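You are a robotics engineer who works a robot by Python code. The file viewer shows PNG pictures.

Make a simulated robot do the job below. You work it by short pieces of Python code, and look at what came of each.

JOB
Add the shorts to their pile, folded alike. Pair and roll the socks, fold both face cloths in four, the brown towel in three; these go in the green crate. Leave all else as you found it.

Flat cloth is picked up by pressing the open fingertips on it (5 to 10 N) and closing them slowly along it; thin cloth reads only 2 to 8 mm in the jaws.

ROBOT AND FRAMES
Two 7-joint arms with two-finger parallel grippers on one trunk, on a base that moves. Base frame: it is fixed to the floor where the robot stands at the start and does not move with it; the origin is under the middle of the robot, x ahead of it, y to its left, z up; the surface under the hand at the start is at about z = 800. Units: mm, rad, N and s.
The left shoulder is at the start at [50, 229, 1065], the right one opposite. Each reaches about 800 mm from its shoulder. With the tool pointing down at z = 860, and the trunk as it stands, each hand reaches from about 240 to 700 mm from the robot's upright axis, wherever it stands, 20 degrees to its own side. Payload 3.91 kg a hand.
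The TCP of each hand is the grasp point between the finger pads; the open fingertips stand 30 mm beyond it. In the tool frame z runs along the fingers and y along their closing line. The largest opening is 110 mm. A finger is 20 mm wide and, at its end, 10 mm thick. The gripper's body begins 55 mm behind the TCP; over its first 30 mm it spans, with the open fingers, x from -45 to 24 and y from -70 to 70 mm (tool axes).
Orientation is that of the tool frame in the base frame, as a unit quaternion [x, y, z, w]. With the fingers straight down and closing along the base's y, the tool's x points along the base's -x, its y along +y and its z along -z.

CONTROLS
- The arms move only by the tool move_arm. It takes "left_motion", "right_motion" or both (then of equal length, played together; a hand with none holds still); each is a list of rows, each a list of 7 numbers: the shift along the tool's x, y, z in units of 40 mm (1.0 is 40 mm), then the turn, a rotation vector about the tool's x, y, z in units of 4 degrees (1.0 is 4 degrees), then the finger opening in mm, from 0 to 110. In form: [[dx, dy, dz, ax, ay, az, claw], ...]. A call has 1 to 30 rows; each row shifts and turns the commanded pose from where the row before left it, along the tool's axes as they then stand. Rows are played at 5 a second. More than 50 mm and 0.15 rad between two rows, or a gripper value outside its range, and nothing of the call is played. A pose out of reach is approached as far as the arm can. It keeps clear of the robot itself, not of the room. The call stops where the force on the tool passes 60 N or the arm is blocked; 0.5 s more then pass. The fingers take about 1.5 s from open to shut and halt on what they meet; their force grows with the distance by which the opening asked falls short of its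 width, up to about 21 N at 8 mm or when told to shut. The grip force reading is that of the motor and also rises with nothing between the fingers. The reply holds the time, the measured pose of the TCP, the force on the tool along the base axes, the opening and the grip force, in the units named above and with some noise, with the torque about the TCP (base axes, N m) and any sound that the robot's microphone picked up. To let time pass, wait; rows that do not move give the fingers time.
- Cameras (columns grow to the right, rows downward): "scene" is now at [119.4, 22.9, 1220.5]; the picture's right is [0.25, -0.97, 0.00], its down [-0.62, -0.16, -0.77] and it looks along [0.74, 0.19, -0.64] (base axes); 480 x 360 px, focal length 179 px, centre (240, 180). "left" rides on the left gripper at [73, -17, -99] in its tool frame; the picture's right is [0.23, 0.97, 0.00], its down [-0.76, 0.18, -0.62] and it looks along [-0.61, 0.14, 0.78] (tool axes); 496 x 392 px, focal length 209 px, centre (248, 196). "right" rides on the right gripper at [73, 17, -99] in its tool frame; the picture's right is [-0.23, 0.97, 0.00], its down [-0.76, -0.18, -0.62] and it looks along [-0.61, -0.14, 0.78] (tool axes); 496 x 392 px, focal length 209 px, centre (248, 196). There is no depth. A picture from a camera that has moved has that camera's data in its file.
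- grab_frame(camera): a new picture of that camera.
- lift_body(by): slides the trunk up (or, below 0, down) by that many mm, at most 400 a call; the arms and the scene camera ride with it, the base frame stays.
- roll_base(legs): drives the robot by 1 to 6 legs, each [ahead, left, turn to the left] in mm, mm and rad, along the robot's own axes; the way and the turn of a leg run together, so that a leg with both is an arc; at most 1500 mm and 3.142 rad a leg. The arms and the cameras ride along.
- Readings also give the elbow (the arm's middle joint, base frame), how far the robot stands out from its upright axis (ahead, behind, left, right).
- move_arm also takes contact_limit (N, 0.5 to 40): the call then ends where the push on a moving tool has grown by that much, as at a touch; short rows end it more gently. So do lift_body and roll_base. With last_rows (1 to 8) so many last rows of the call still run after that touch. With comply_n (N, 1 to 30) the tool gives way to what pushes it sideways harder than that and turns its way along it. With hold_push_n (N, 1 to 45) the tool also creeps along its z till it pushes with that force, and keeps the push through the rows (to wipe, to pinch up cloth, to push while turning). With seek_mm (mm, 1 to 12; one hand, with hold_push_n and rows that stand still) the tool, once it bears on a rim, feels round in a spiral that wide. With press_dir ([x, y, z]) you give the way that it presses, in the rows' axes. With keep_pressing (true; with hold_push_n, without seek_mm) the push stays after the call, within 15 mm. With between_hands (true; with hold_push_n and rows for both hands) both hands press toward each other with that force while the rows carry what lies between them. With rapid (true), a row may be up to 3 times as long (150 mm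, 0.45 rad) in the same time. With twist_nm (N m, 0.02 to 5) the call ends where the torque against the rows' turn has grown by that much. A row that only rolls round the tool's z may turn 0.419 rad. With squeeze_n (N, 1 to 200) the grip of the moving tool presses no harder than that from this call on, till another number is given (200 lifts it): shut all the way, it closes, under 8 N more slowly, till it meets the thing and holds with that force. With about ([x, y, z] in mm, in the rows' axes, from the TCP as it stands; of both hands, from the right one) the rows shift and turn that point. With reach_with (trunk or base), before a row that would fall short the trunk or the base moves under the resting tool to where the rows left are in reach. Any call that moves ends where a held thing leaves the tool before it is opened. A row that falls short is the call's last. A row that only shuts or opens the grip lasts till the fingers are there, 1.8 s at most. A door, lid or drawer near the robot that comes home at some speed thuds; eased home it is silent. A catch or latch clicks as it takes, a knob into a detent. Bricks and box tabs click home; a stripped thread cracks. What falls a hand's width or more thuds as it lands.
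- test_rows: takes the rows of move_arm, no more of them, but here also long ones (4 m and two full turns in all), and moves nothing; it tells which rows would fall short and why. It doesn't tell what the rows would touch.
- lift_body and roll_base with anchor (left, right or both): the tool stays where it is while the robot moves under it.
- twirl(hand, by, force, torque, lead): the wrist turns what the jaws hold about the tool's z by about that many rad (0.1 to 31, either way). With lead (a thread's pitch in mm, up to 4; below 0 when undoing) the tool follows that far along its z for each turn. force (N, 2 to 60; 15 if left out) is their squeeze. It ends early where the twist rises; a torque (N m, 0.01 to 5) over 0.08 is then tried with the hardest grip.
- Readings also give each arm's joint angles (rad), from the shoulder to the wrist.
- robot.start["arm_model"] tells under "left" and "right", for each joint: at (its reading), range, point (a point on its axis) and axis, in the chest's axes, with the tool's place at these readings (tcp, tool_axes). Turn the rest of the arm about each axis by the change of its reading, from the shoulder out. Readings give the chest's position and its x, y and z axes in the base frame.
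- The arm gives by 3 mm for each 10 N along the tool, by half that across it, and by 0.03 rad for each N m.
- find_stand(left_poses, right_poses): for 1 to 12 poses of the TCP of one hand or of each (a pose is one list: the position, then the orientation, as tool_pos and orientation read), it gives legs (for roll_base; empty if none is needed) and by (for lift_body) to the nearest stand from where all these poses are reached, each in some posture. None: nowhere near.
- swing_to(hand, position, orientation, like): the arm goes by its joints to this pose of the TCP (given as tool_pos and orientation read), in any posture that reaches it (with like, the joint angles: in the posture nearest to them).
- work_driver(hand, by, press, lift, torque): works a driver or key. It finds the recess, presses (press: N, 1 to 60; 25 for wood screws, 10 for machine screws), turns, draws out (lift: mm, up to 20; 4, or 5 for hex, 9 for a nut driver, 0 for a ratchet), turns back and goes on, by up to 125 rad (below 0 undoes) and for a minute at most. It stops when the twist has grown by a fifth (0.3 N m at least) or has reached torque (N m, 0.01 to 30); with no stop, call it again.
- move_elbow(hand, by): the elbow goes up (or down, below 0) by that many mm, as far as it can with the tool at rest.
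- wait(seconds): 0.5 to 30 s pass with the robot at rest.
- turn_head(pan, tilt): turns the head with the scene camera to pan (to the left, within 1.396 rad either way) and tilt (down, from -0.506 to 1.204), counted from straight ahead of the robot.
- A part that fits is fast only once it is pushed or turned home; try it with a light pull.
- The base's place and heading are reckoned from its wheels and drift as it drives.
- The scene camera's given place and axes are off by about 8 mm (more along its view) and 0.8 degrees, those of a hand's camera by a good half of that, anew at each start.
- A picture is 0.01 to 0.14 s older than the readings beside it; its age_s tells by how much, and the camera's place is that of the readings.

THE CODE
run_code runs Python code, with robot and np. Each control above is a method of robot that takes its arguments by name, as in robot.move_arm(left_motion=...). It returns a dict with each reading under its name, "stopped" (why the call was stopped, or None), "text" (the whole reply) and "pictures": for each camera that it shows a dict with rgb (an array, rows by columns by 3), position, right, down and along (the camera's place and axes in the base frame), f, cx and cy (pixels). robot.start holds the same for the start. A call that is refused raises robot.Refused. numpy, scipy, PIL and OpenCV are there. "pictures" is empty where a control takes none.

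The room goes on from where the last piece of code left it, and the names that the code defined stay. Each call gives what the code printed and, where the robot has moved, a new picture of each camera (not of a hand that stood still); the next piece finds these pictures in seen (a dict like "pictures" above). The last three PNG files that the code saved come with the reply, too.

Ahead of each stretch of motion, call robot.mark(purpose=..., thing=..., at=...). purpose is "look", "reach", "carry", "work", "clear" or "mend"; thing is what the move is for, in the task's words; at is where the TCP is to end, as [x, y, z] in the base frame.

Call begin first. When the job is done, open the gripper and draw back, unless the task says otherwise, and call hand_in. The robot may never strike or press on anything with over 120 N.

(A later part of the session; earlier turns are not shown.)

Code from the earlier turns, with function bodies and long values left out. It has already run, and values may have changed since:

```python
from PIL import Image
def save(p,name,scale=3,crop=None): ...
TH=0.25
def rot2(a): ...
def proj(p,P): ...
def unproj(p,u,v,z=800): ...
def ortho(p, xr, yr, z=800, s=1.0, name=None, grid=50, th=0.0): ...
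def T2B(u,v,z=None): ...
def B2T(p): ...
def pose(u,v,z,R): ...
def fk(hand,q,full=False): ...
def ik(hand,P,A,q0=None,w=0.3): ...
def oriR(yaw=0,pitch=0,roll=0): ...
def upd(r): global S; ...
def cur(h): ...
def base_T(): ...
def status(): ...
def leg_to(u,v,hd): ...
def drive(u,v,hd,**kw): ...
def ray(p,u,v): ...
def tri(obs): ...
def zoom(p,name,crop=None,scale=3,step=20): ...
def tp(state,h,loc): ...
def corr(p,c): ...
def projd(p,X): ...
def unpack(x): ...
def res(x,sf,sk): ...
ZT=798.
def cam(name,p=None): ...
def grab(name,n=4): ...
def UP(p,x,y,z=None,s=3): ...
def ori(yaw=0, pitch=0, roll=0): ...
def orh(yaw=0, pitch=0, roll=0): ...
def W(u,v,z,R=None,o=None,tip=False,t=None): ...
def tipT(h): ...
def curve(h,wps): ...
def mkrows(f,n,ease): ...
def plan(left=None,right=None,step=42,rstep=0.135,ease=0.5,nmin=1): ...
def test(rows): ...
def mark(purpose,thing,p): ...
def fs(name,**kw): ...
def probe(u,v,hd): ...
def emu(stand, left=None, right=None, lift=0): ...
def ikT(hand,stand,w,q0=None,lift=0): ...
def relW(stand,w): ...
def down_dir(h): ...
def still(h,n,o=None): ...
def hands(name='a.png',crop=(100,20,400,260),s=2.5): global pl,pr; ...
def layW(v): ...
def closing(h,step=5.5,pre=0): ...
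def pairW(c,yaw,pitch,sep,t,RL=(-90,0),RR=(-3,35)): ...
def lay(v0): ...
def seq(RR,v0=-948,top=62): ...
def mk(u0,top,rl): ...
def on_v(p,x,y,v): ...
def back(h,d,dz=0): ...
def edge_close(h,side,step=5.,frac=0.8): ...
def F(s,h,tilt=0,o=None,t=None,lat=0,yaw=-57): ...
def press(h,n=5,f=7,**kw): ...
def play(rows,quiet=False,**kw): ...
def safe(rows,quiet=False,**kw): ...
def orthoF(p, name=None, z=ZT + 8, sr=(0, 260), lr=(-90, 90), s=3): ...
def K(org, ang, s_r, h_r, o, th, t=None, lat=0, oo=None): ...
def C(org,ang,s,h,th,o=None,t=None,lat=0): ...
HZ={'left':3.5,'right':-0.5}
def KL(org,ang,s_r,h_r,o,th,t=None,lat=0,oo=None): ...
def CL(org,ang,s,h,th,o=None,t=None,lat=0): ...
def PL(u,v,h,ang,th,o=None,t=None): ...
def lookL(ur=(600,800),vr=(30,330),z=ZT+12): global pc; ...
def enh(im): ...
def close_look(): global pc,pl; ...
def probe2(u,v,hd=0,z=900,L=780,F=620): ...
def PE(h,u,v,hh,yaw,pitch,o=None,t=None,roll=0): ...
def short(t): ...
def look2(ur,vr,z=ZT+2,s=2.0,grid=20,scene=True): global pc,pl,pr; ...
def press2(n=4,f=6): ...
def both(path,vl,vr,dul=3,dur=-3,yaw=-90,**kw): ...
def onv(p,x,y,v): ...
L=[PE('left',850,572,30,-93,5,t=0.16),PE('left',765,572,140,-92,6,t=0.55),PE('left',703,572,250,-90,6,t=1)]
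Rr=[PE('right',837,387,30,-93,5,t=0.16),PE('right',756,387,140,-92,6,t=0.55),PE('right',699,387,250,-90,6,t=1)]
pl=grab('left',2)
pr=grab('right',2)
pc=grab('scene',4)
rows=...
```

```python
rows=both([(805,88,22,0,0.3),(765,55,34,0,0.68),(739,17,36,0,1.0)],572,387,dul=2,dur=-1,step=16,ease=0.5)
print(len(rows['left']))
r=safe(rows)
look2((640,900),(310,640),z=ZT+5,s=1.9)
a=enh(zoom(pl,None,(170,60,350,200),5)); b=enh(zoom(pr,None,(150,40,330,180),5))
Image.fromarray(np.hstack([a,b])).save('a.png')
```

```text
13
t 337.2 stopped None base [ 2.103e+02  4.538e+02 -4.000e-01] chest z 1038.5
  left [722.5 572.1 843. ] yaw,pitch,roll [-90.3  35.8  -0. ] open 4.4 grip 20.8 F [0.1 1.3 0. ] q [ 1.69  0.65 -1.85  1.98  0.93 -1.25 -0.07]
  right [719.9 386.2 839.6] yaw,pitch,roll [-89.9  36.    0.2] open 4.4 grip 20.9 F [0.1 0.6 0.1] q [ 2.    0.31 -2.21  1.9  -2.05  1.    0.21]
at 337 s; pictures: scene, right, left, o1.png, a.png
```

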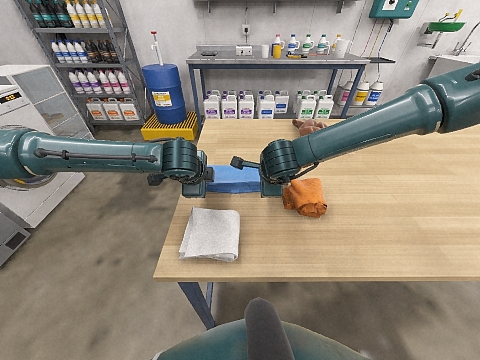

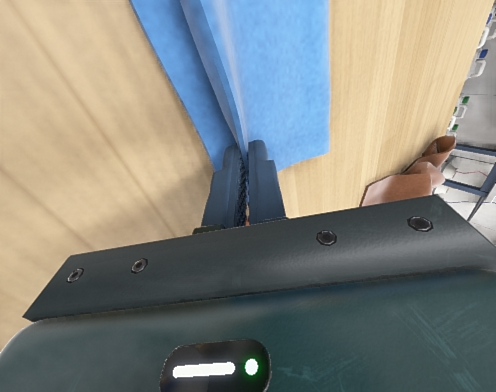

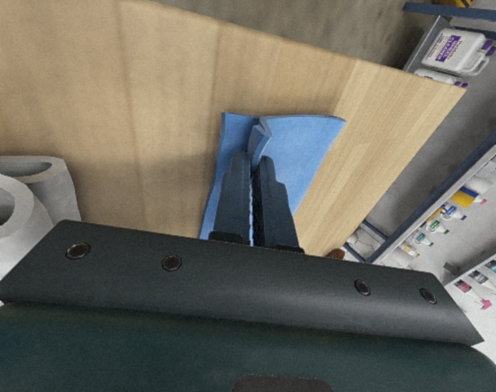

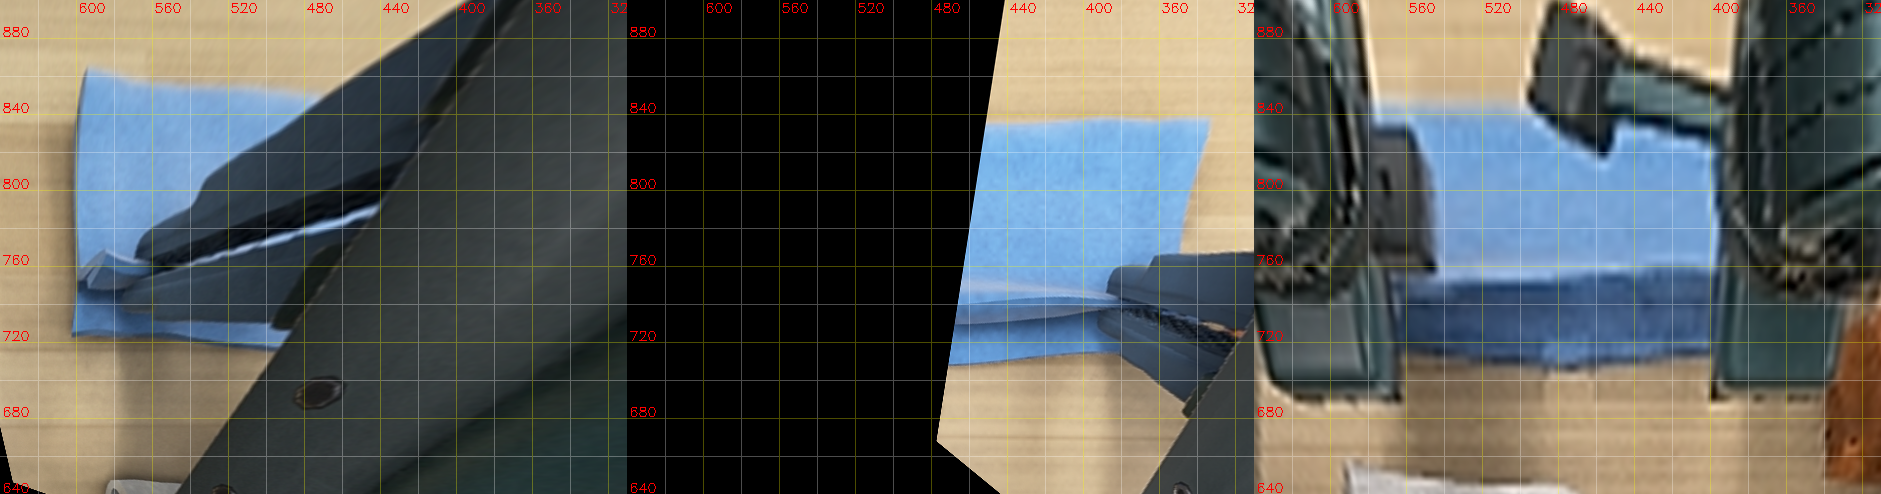

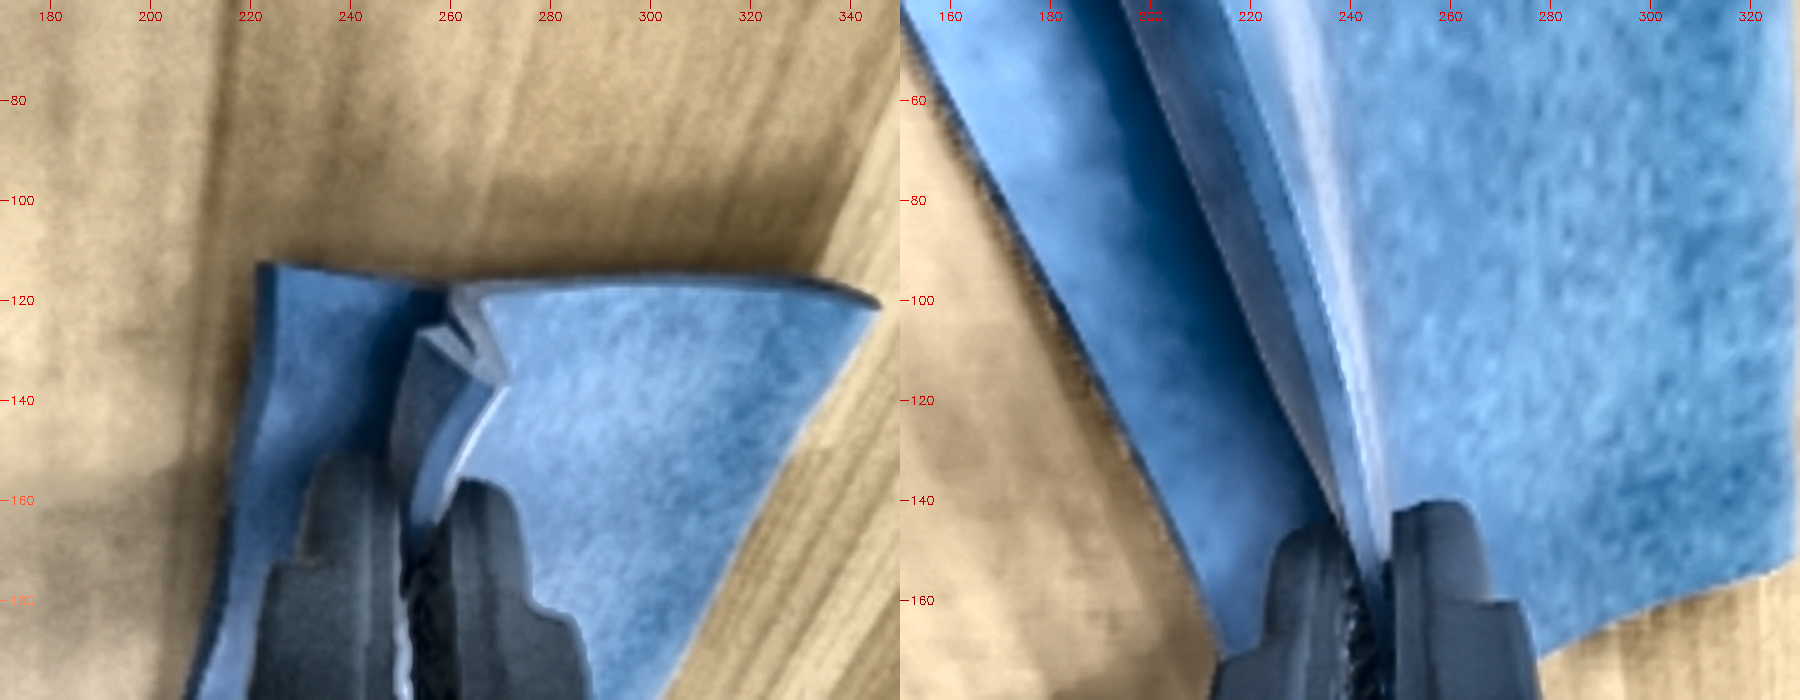

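```python
mark('clear','blue face cloth',(712,572,ZT+75))
rows=both([(743,23,36,22,0.3),(720,30,36,32,0.65),(712,52,26,36,1.0)],572,387,dul=2,dur=-1,step=10,rstep=0.12,ease=0.2)
print(len(rows['left']))
r=safe(rows,quiet=True)
mark('reach','blue face cloth: right end',(778,380,ZT+90))
rows=plan(right=[PE('right',700,355,95,-90,16,o=36,t=0.25),PE('right',640,170,135,-90,0,o=36,t=1.0)],
          left=[PE('left',725,555,85,-68,14,o=36,t=0.3),PE('left',778,380,60,0,0,o=36,t=1.0)],step=36,rstep=0.14)
print(len(rows['left']))
r=safe(rows)
look2((660,900),(300,630),z=ZT+5,s=1.9)
Image.fromarray(enh(zoom(pl,None,(150,0,496,240),4))).save('a.png')
```

```text
10
16
t 343.4 stopped None base [ 2.103e+02  4.538e+02 -4.000e-01] chest z 1038.8
  left [778.5 379.4 891.2] yaw,pitch,roll [ 0.2 -0.3  0.2] open 34.3 grip 0.2 F [0.1 0.5 0.2] q [ 1.67 -0.26 -1.63  0.52  1.69 -1.62  0.8 ]
  right [640.4 169.8 963.3] yaw,pitch,roll [-89.8  -0.   -0.3] open 34.1 grip 0.1 F [0.2 0.6 0.1] q [ 2.28  0.96 -2.11  1.84 -1.19  1.54 -0.82]
at 343 s; pictures: scene, right, left, o1.png, a.png
```

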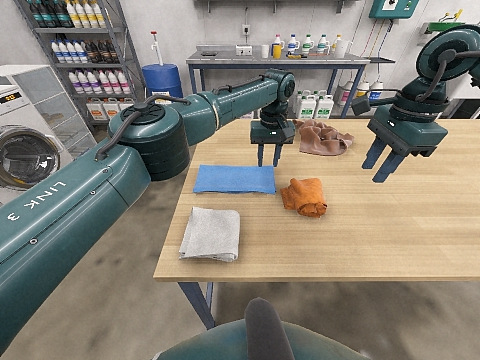

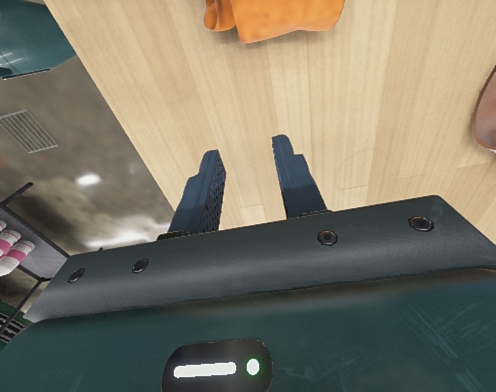

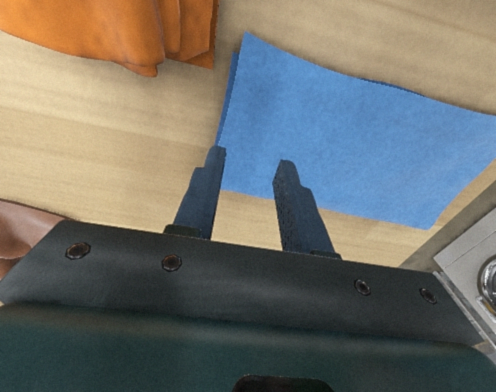

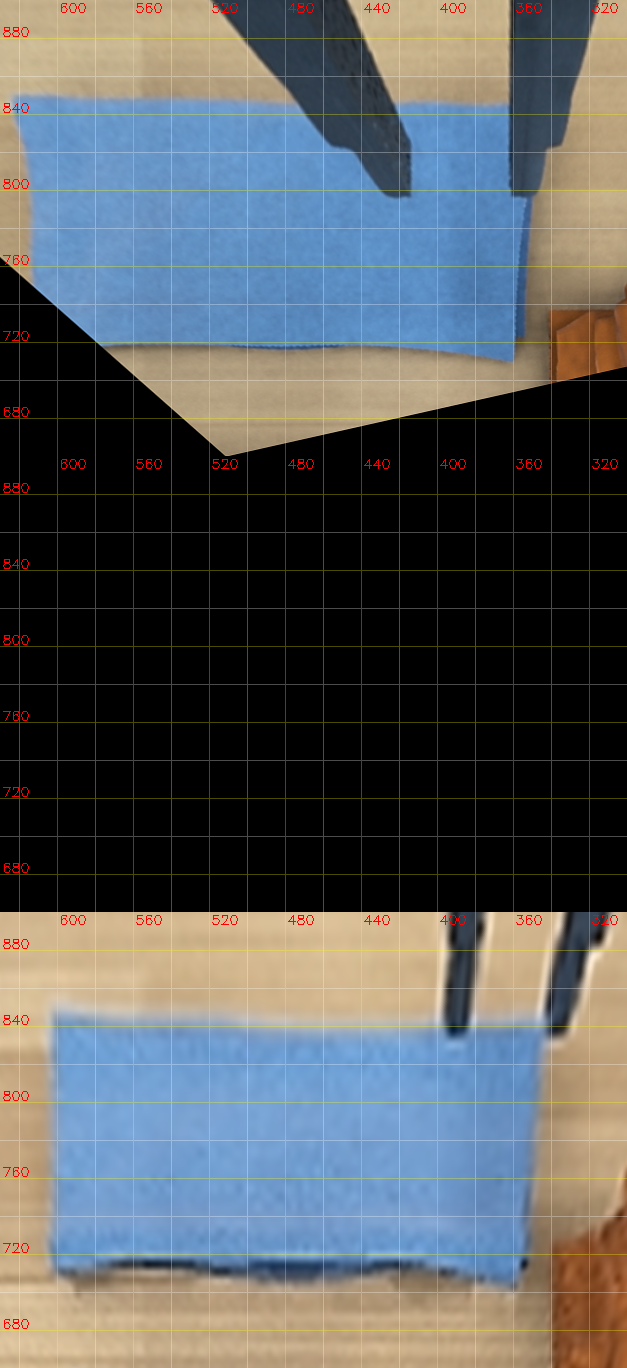

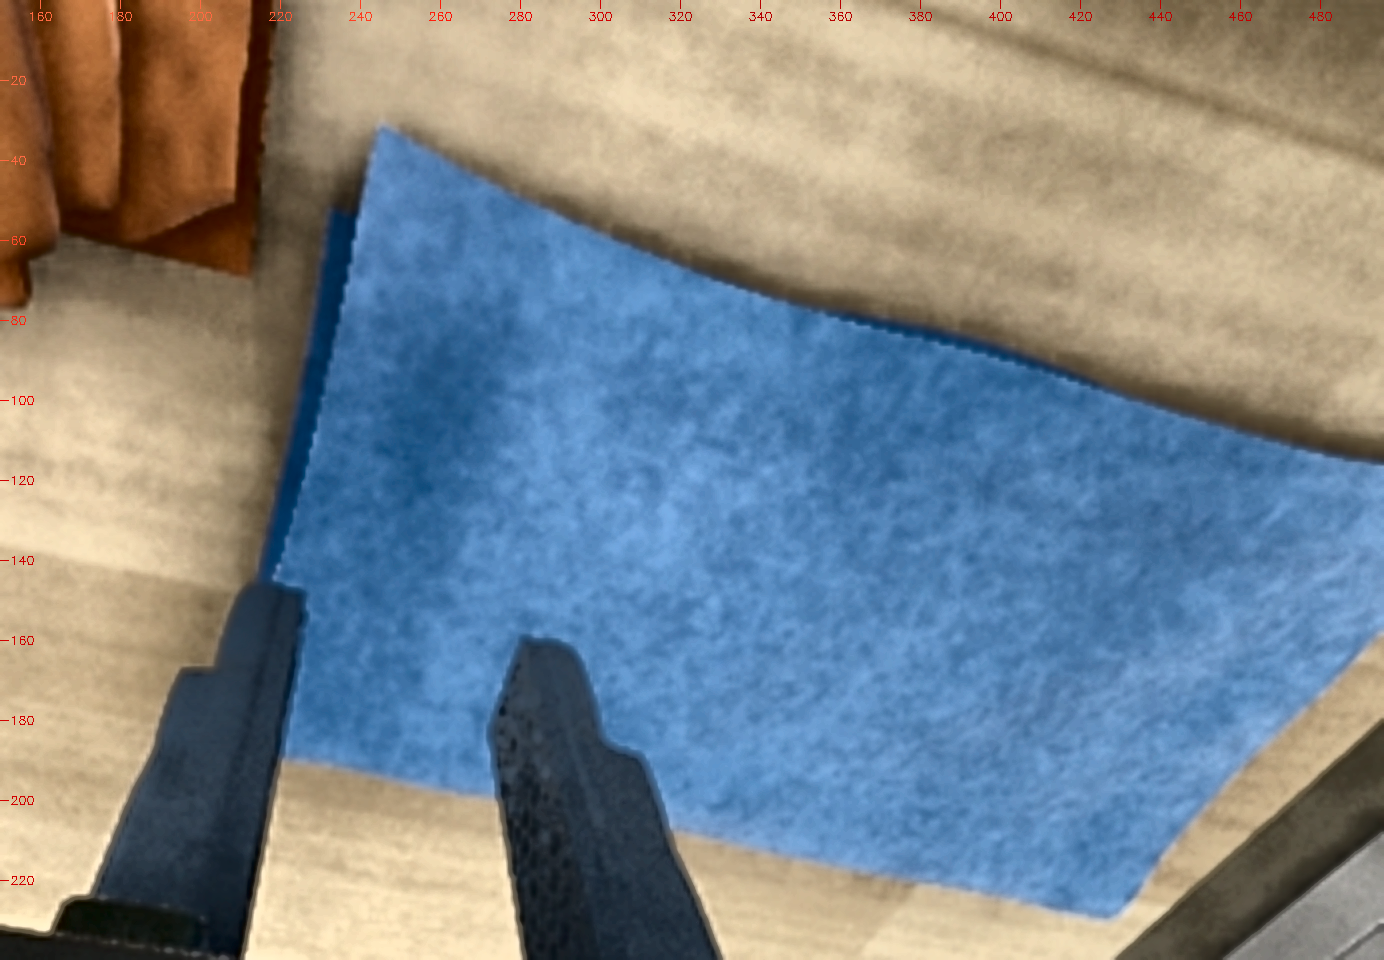

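```python
def PLp(u,v,h,ang,th,pit,o=None,t=None): return W(u,v,ZT+h+HZ['left'],orh(ang-90,pit,-th),o=o,tip=True,t=t)
mark('reach','blue face cloth: right end',(774,364,ZT+33))
rows=plan(left=[PLp(776,366,24,88,-5,3,o=38,t=0.55),PLp(776,365,5,88,-5,4,o=38,t=1.0)],step=18)
r=safe(rows,quiet=True)
press('left',n=4,f=6,press_dir=down_dir('left'))
mark('work','blue face cloth: pinch the end',(775,377,ZT+33))
r=play({'left':edge_close('left',+1,5,0.9)},hold_push_n=6,press_dir=down_dir('left'))
print(tipT('left'))
close_look()
```

```text
pressed left [776.4 365.1 805.7] [0.5, -0.3, 6.1]
t 352.1 stopped None base [ 2.103e+02  4.538e+02 -4.000e-01] chest z 1038.8
  left [774.4 373.2 836.2] yaw,pitch,roll [-2.3  4.6  5. ] open 8.4 grip 9.0 F [0.5 0.5 6.3] q [ 1.59 -0.27 -1.7   0.62  1.57 -1.53  0.86]
  right [640.1 169.9 963.5] yaw,pitch,roll [-89.8   0.   -0.4] open 34.1 grip 0.0 F [-0.1  0.1  0.1] q [ 2.28  0.96 -2.11  1.84 -1.19  1.54 -0.82]
[776.7836696  375.83120328 806.40923784]
at 352 s; pictures: scene, left, a.png
```

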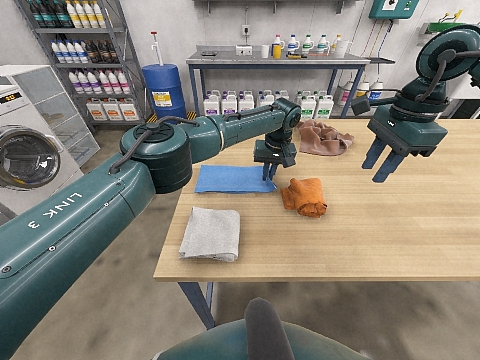

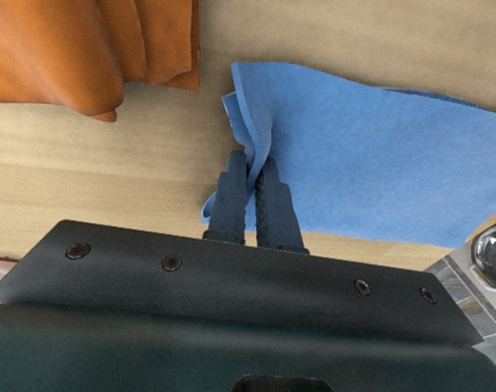

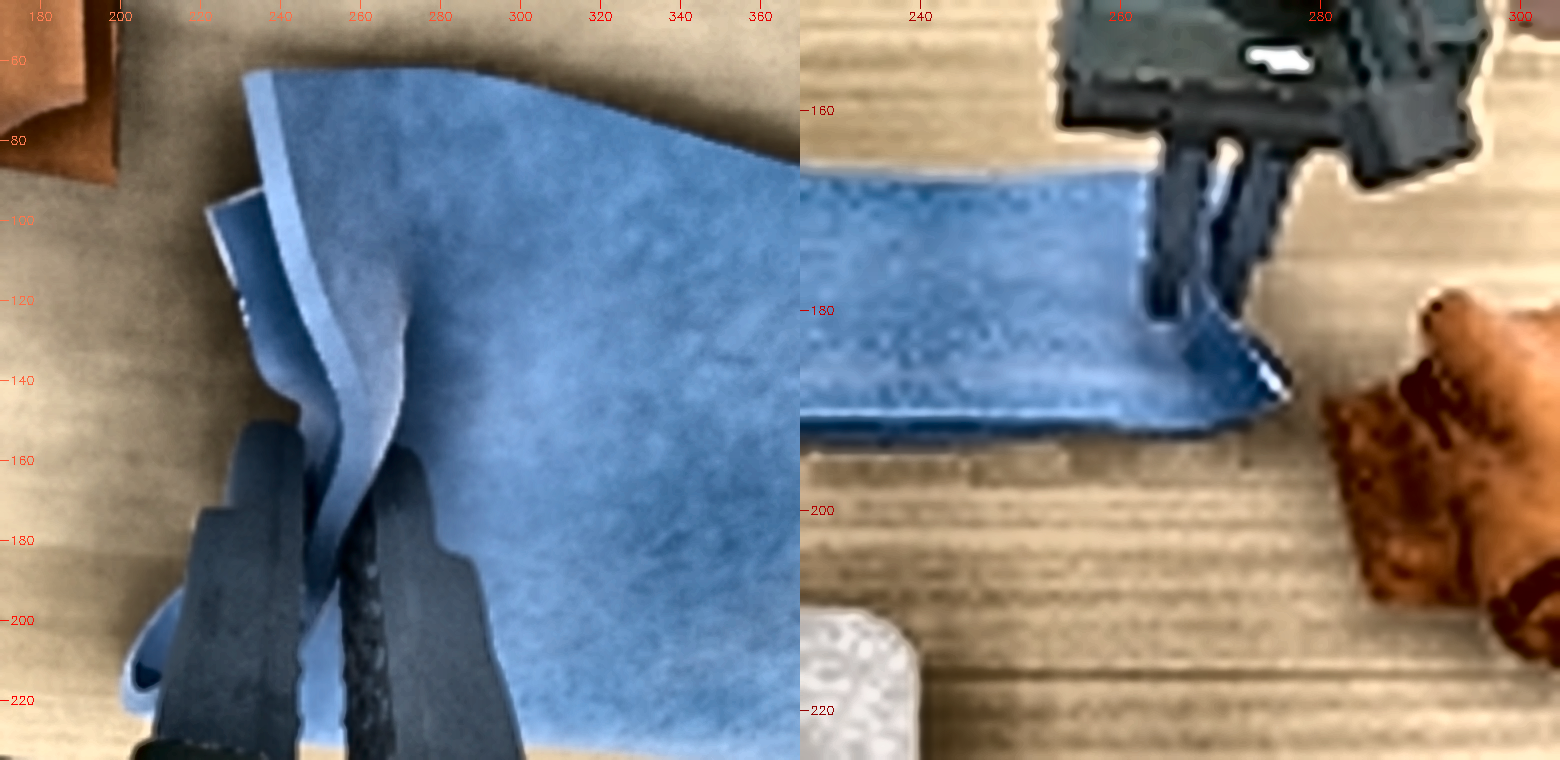

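```python
mark('work','blue face cloth: fold in four',(778,608,ZT+45))
rows=plan(left=[PLp(777,380,26,88,0,4,t=0.18),PLp(777,410,66,89,16,3,t=0.45),PLp(778,467,88,90,34,1,t=0.74),PLp(778,530,66,90,46,0,t=1.0)],step=22,rstep=0.11)
rows['left']=still('left',1,0.)+rows['left']
print(len(rows['left']))
r=safe(rows)
pl=grab('left',6); pc=grab('scene',8)
a=enh(zoom(pl,None,(130,0,496,260),3.2)); b=enh(zoom(pc,None,(170,120,270,224),8))
Image.fromarray(np.hstack([a,b])).save('a.png')
ortho(pl,(680,900),(430,660),z=ZT+8,s=3,th=TH,grid=20,name='o1.png');
```

```text
15
t 355.5 stopped None base [ 2.103e+02  4.538e+02 -4.000e-01] chest z 1039.0
  left [777.3 552.5 884.9] yaw,pitch,roll [  0.4   0.1 -46.5] open 7.5 grip 7.2 F [-0.1 -0.6 -0.5] q [ 1.31  0.62 -1.2   1.27  1.98 -1.26  0.55]
  right [640.6 170.  963.4] yaw,pitch,roll [-89.8   0.   -0.4] open 34.1 grip 0.1 F [0.  0.2 0.2] q [ 2.28  0.96 -2.11  1.84 -1.19  1.54 -0.82]
at 356 s; pictures: scene, left, a.png, o1.png
```

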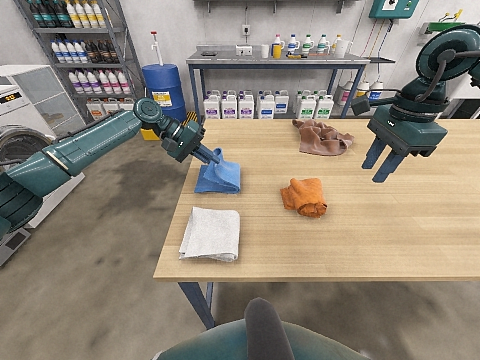

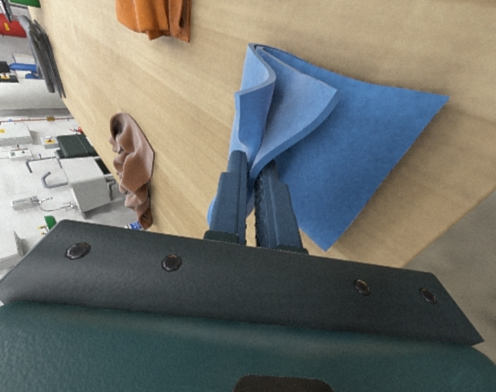

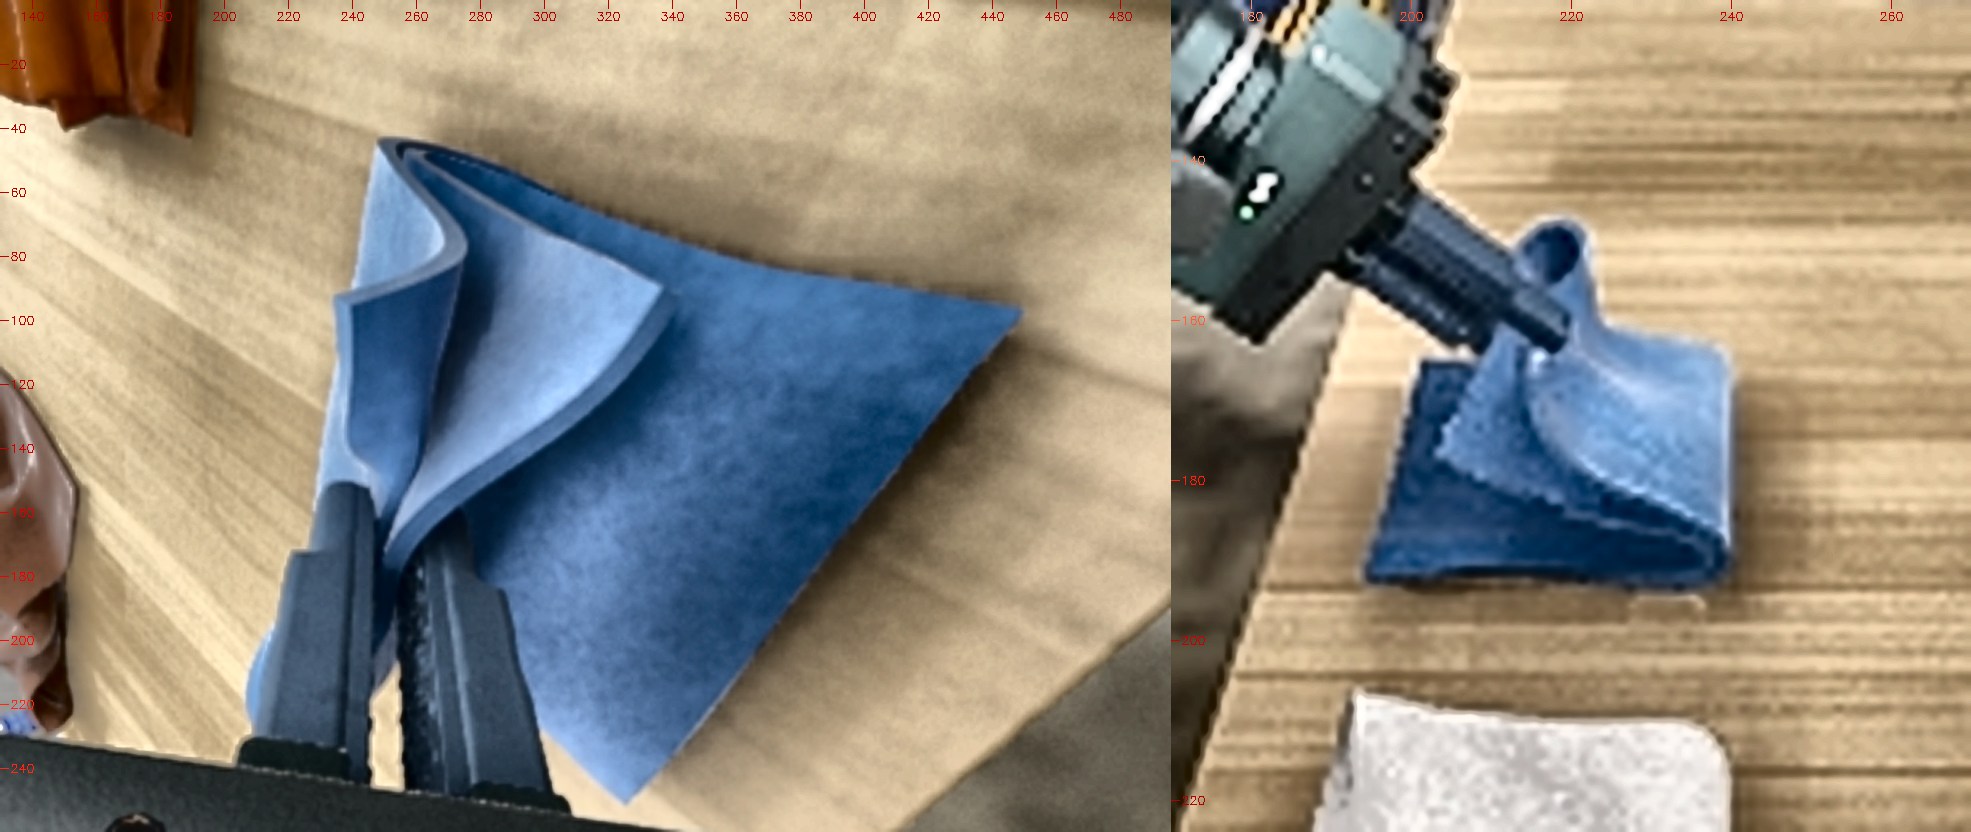

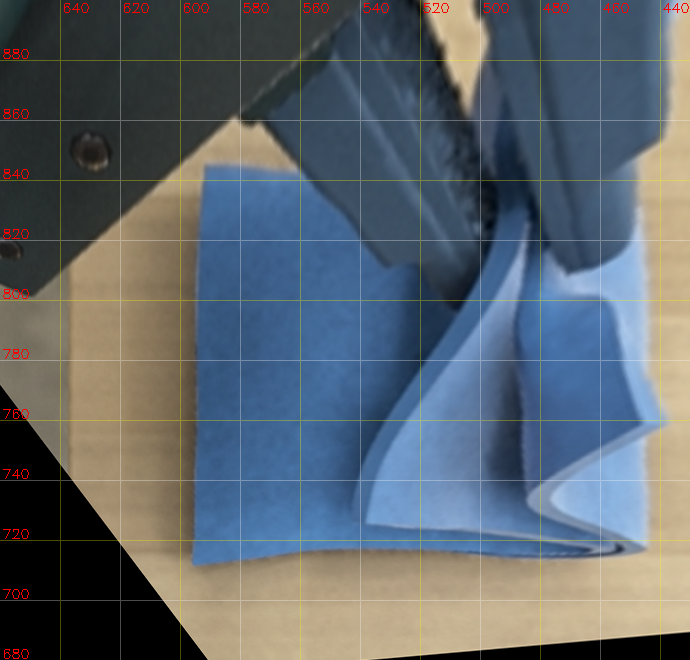

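```python
rows=plan(left=[PL(778,557,45,90,50,t=0.55),PL(778,576,23,90,50,t=1.0)],step=13,rstep=0.11)
r=safe(rows,quiet=True)
mark('clear','blue face cloth',(770,620,ZT+110))
rows=plan(left=[PL(778,574,28,90,50,o=24,t=0.22),PL(778,604,34,90,50,o=30,t=0.52),PL(770,606,85,90,22,o=34,t=1.0)],step=14,rstep=0.12,ease=0.2)
print(len(rows['left']))
r=safe(rows)
pl=grab('left',6); pc=grab('scene',8)
a=enh(zoom(pl,None,(60,0,330,260),3.2)); b=enh(zoom(pc,None,(170,140,280,270),6.4))
Image.fromarray(np.hstack([a,b])).save('a.png')
ortho(pc,(460,1260),(-100,700),z=ZT+12,s=1.3,th=TH,grid=50,name='o1.png');
```

```text
11
t 359.9 stopped None base [ 2.103e+02  4.538e+02 -4.000e-01] chest z 1036.1
  left [770.5 617.  914.6] yaw,pitch,roll [  0.2   0.1 -21.9] open 34.5 grip 0.2 F [ 0.2 -0.   0. ] q [ 1.56  0.65 -1.37  1.3   1.8  -1.52  0.68]
  right [640.6 170.2 963.7] yaw,pitch,roll [-89.8   0.   -0.4] open 34.1 grip 0.1 F [-0.2  0.3  0.4] q [ 2.28  0.96 -2.1   1.84 -1.18  1.55 -0.82]
at 360 s; pictures: scene, left, a.png, o1.png
```

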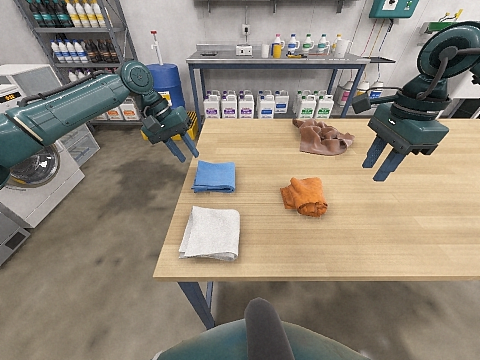

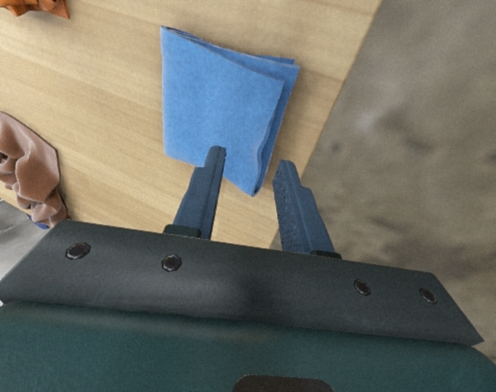

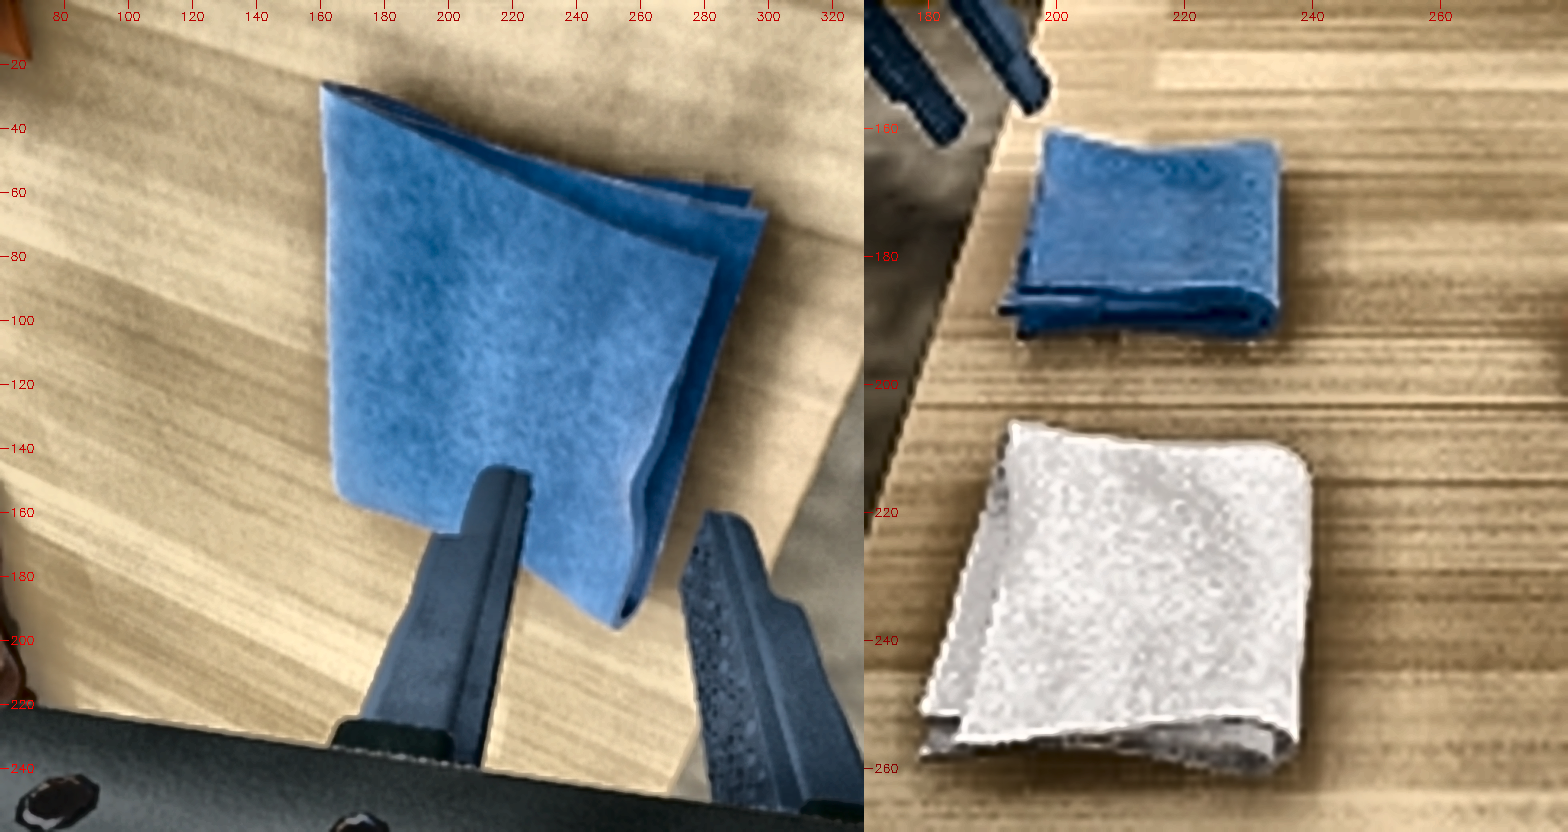

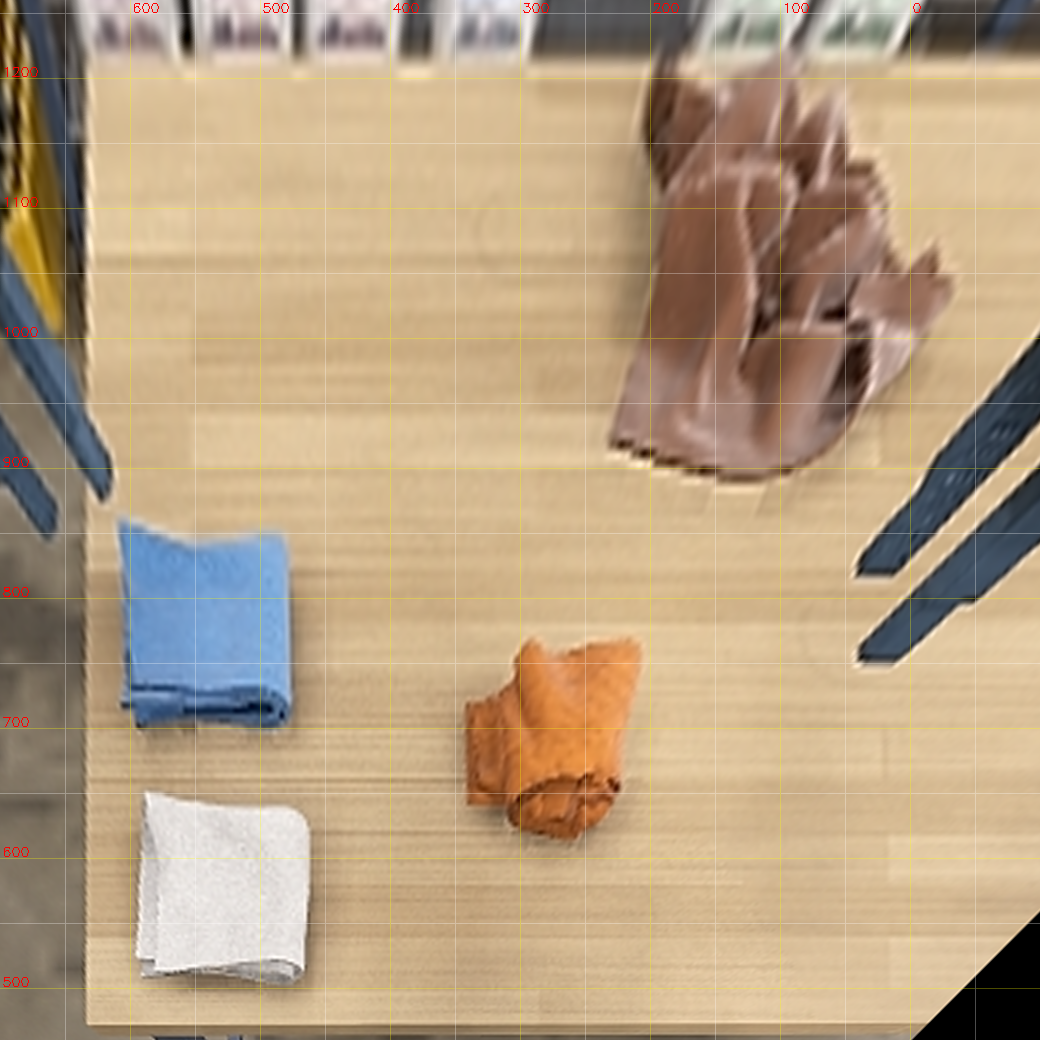

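```python
mark('reach','brown towel',(900,250,ZT+260))
r=upd(robot.lift_body(by=150))
r=drive(338,100,0)
pc=grab('scene',10); pl=grab('left',6); pr=grab('right',6)
c=proj(pc,T2B(1050,100,ZT+20))[0].astype(int)
Image.fromarray(enh(zoom(pc,None,(c[0]-55,c[1]-42,c[0]+55,c[1]+45),12))).save('a.png')
```

```text
t 365.9 stopped None base [ 3.365e+02  9.520e+01 -3.000e-01] chest z 1188.6
  left [ 891.7  263.6 1064.6] yaw,pitch,roll [  0.6   0.2 -21.8] open 34.5 grip 0.0 F [ 0.4 -0.3  0.1] q [ 1.54  0.65 -1.35  1.3   1.79 -1.52  0.68]
  right [ 764.  -184.4 1113.8] yaw,pitch,roll [-89.5   0.1  -0.3] open 34.1 grip 0.2 F [0.2 0.5 0.5] q [ 2.29  0.96 -2.12  1.84 -1.18  1.54 -0.82]
at 366 s; pictures: scene, right, left, a.png
```

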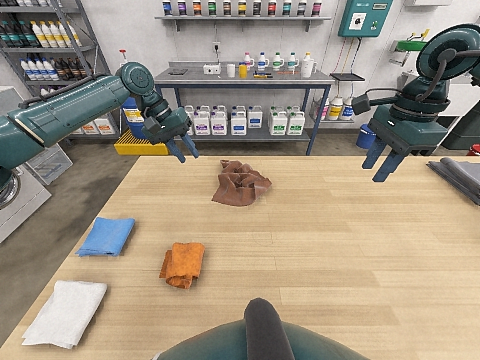

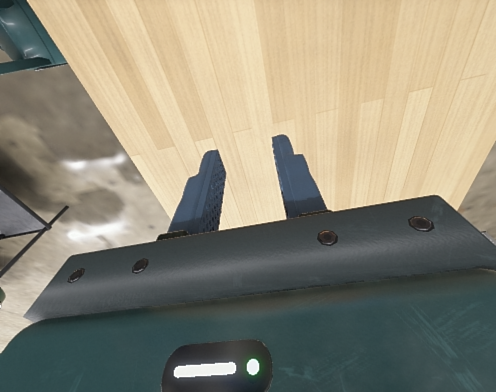

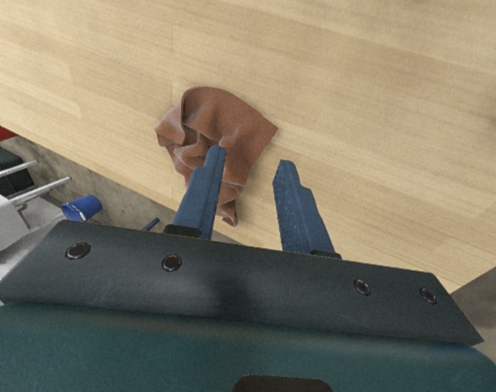

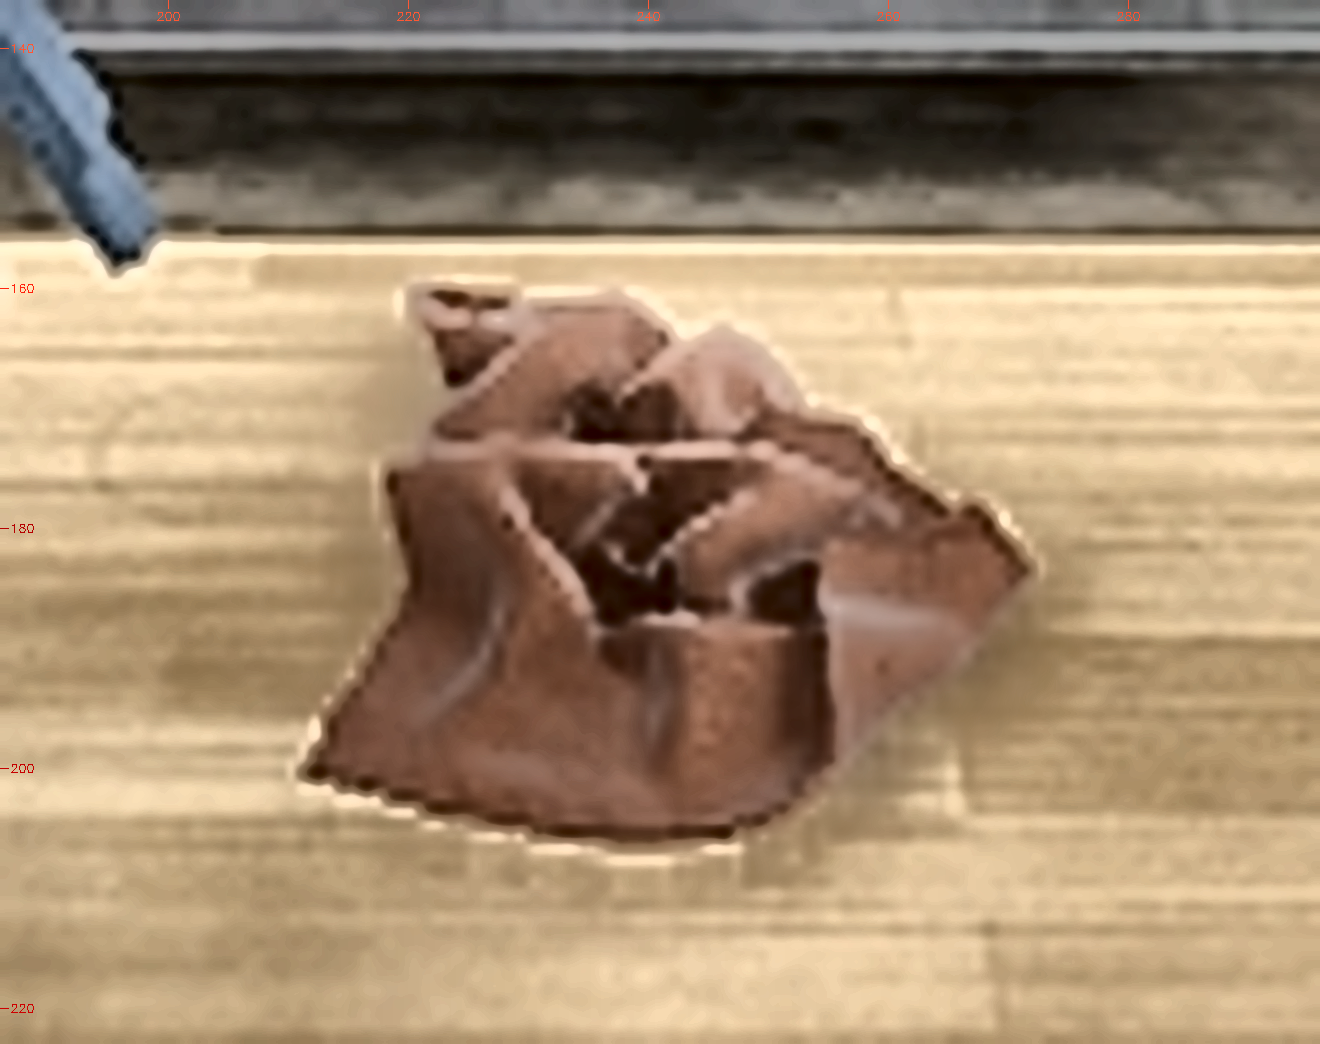

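```python
pl=grab('left',12)
im=enh(zoom(pl,None,(140,70,300,235),7))
Image.fromarray(im).save('a.png')
a=ortho(pl,(860,1260),(-80,280),z=ZT+6,s=2.4,th=TH,grid=20);b=ortho(pc,(860,1260),(-80,280),z=ZT+6,s=2.4,th=TH,grid=20)
Image.fromarray(np.hstack([enh(a),enh(b)])).save('o1.png')
```

```text
at 366 s; pictures: a.png, o1.png
```

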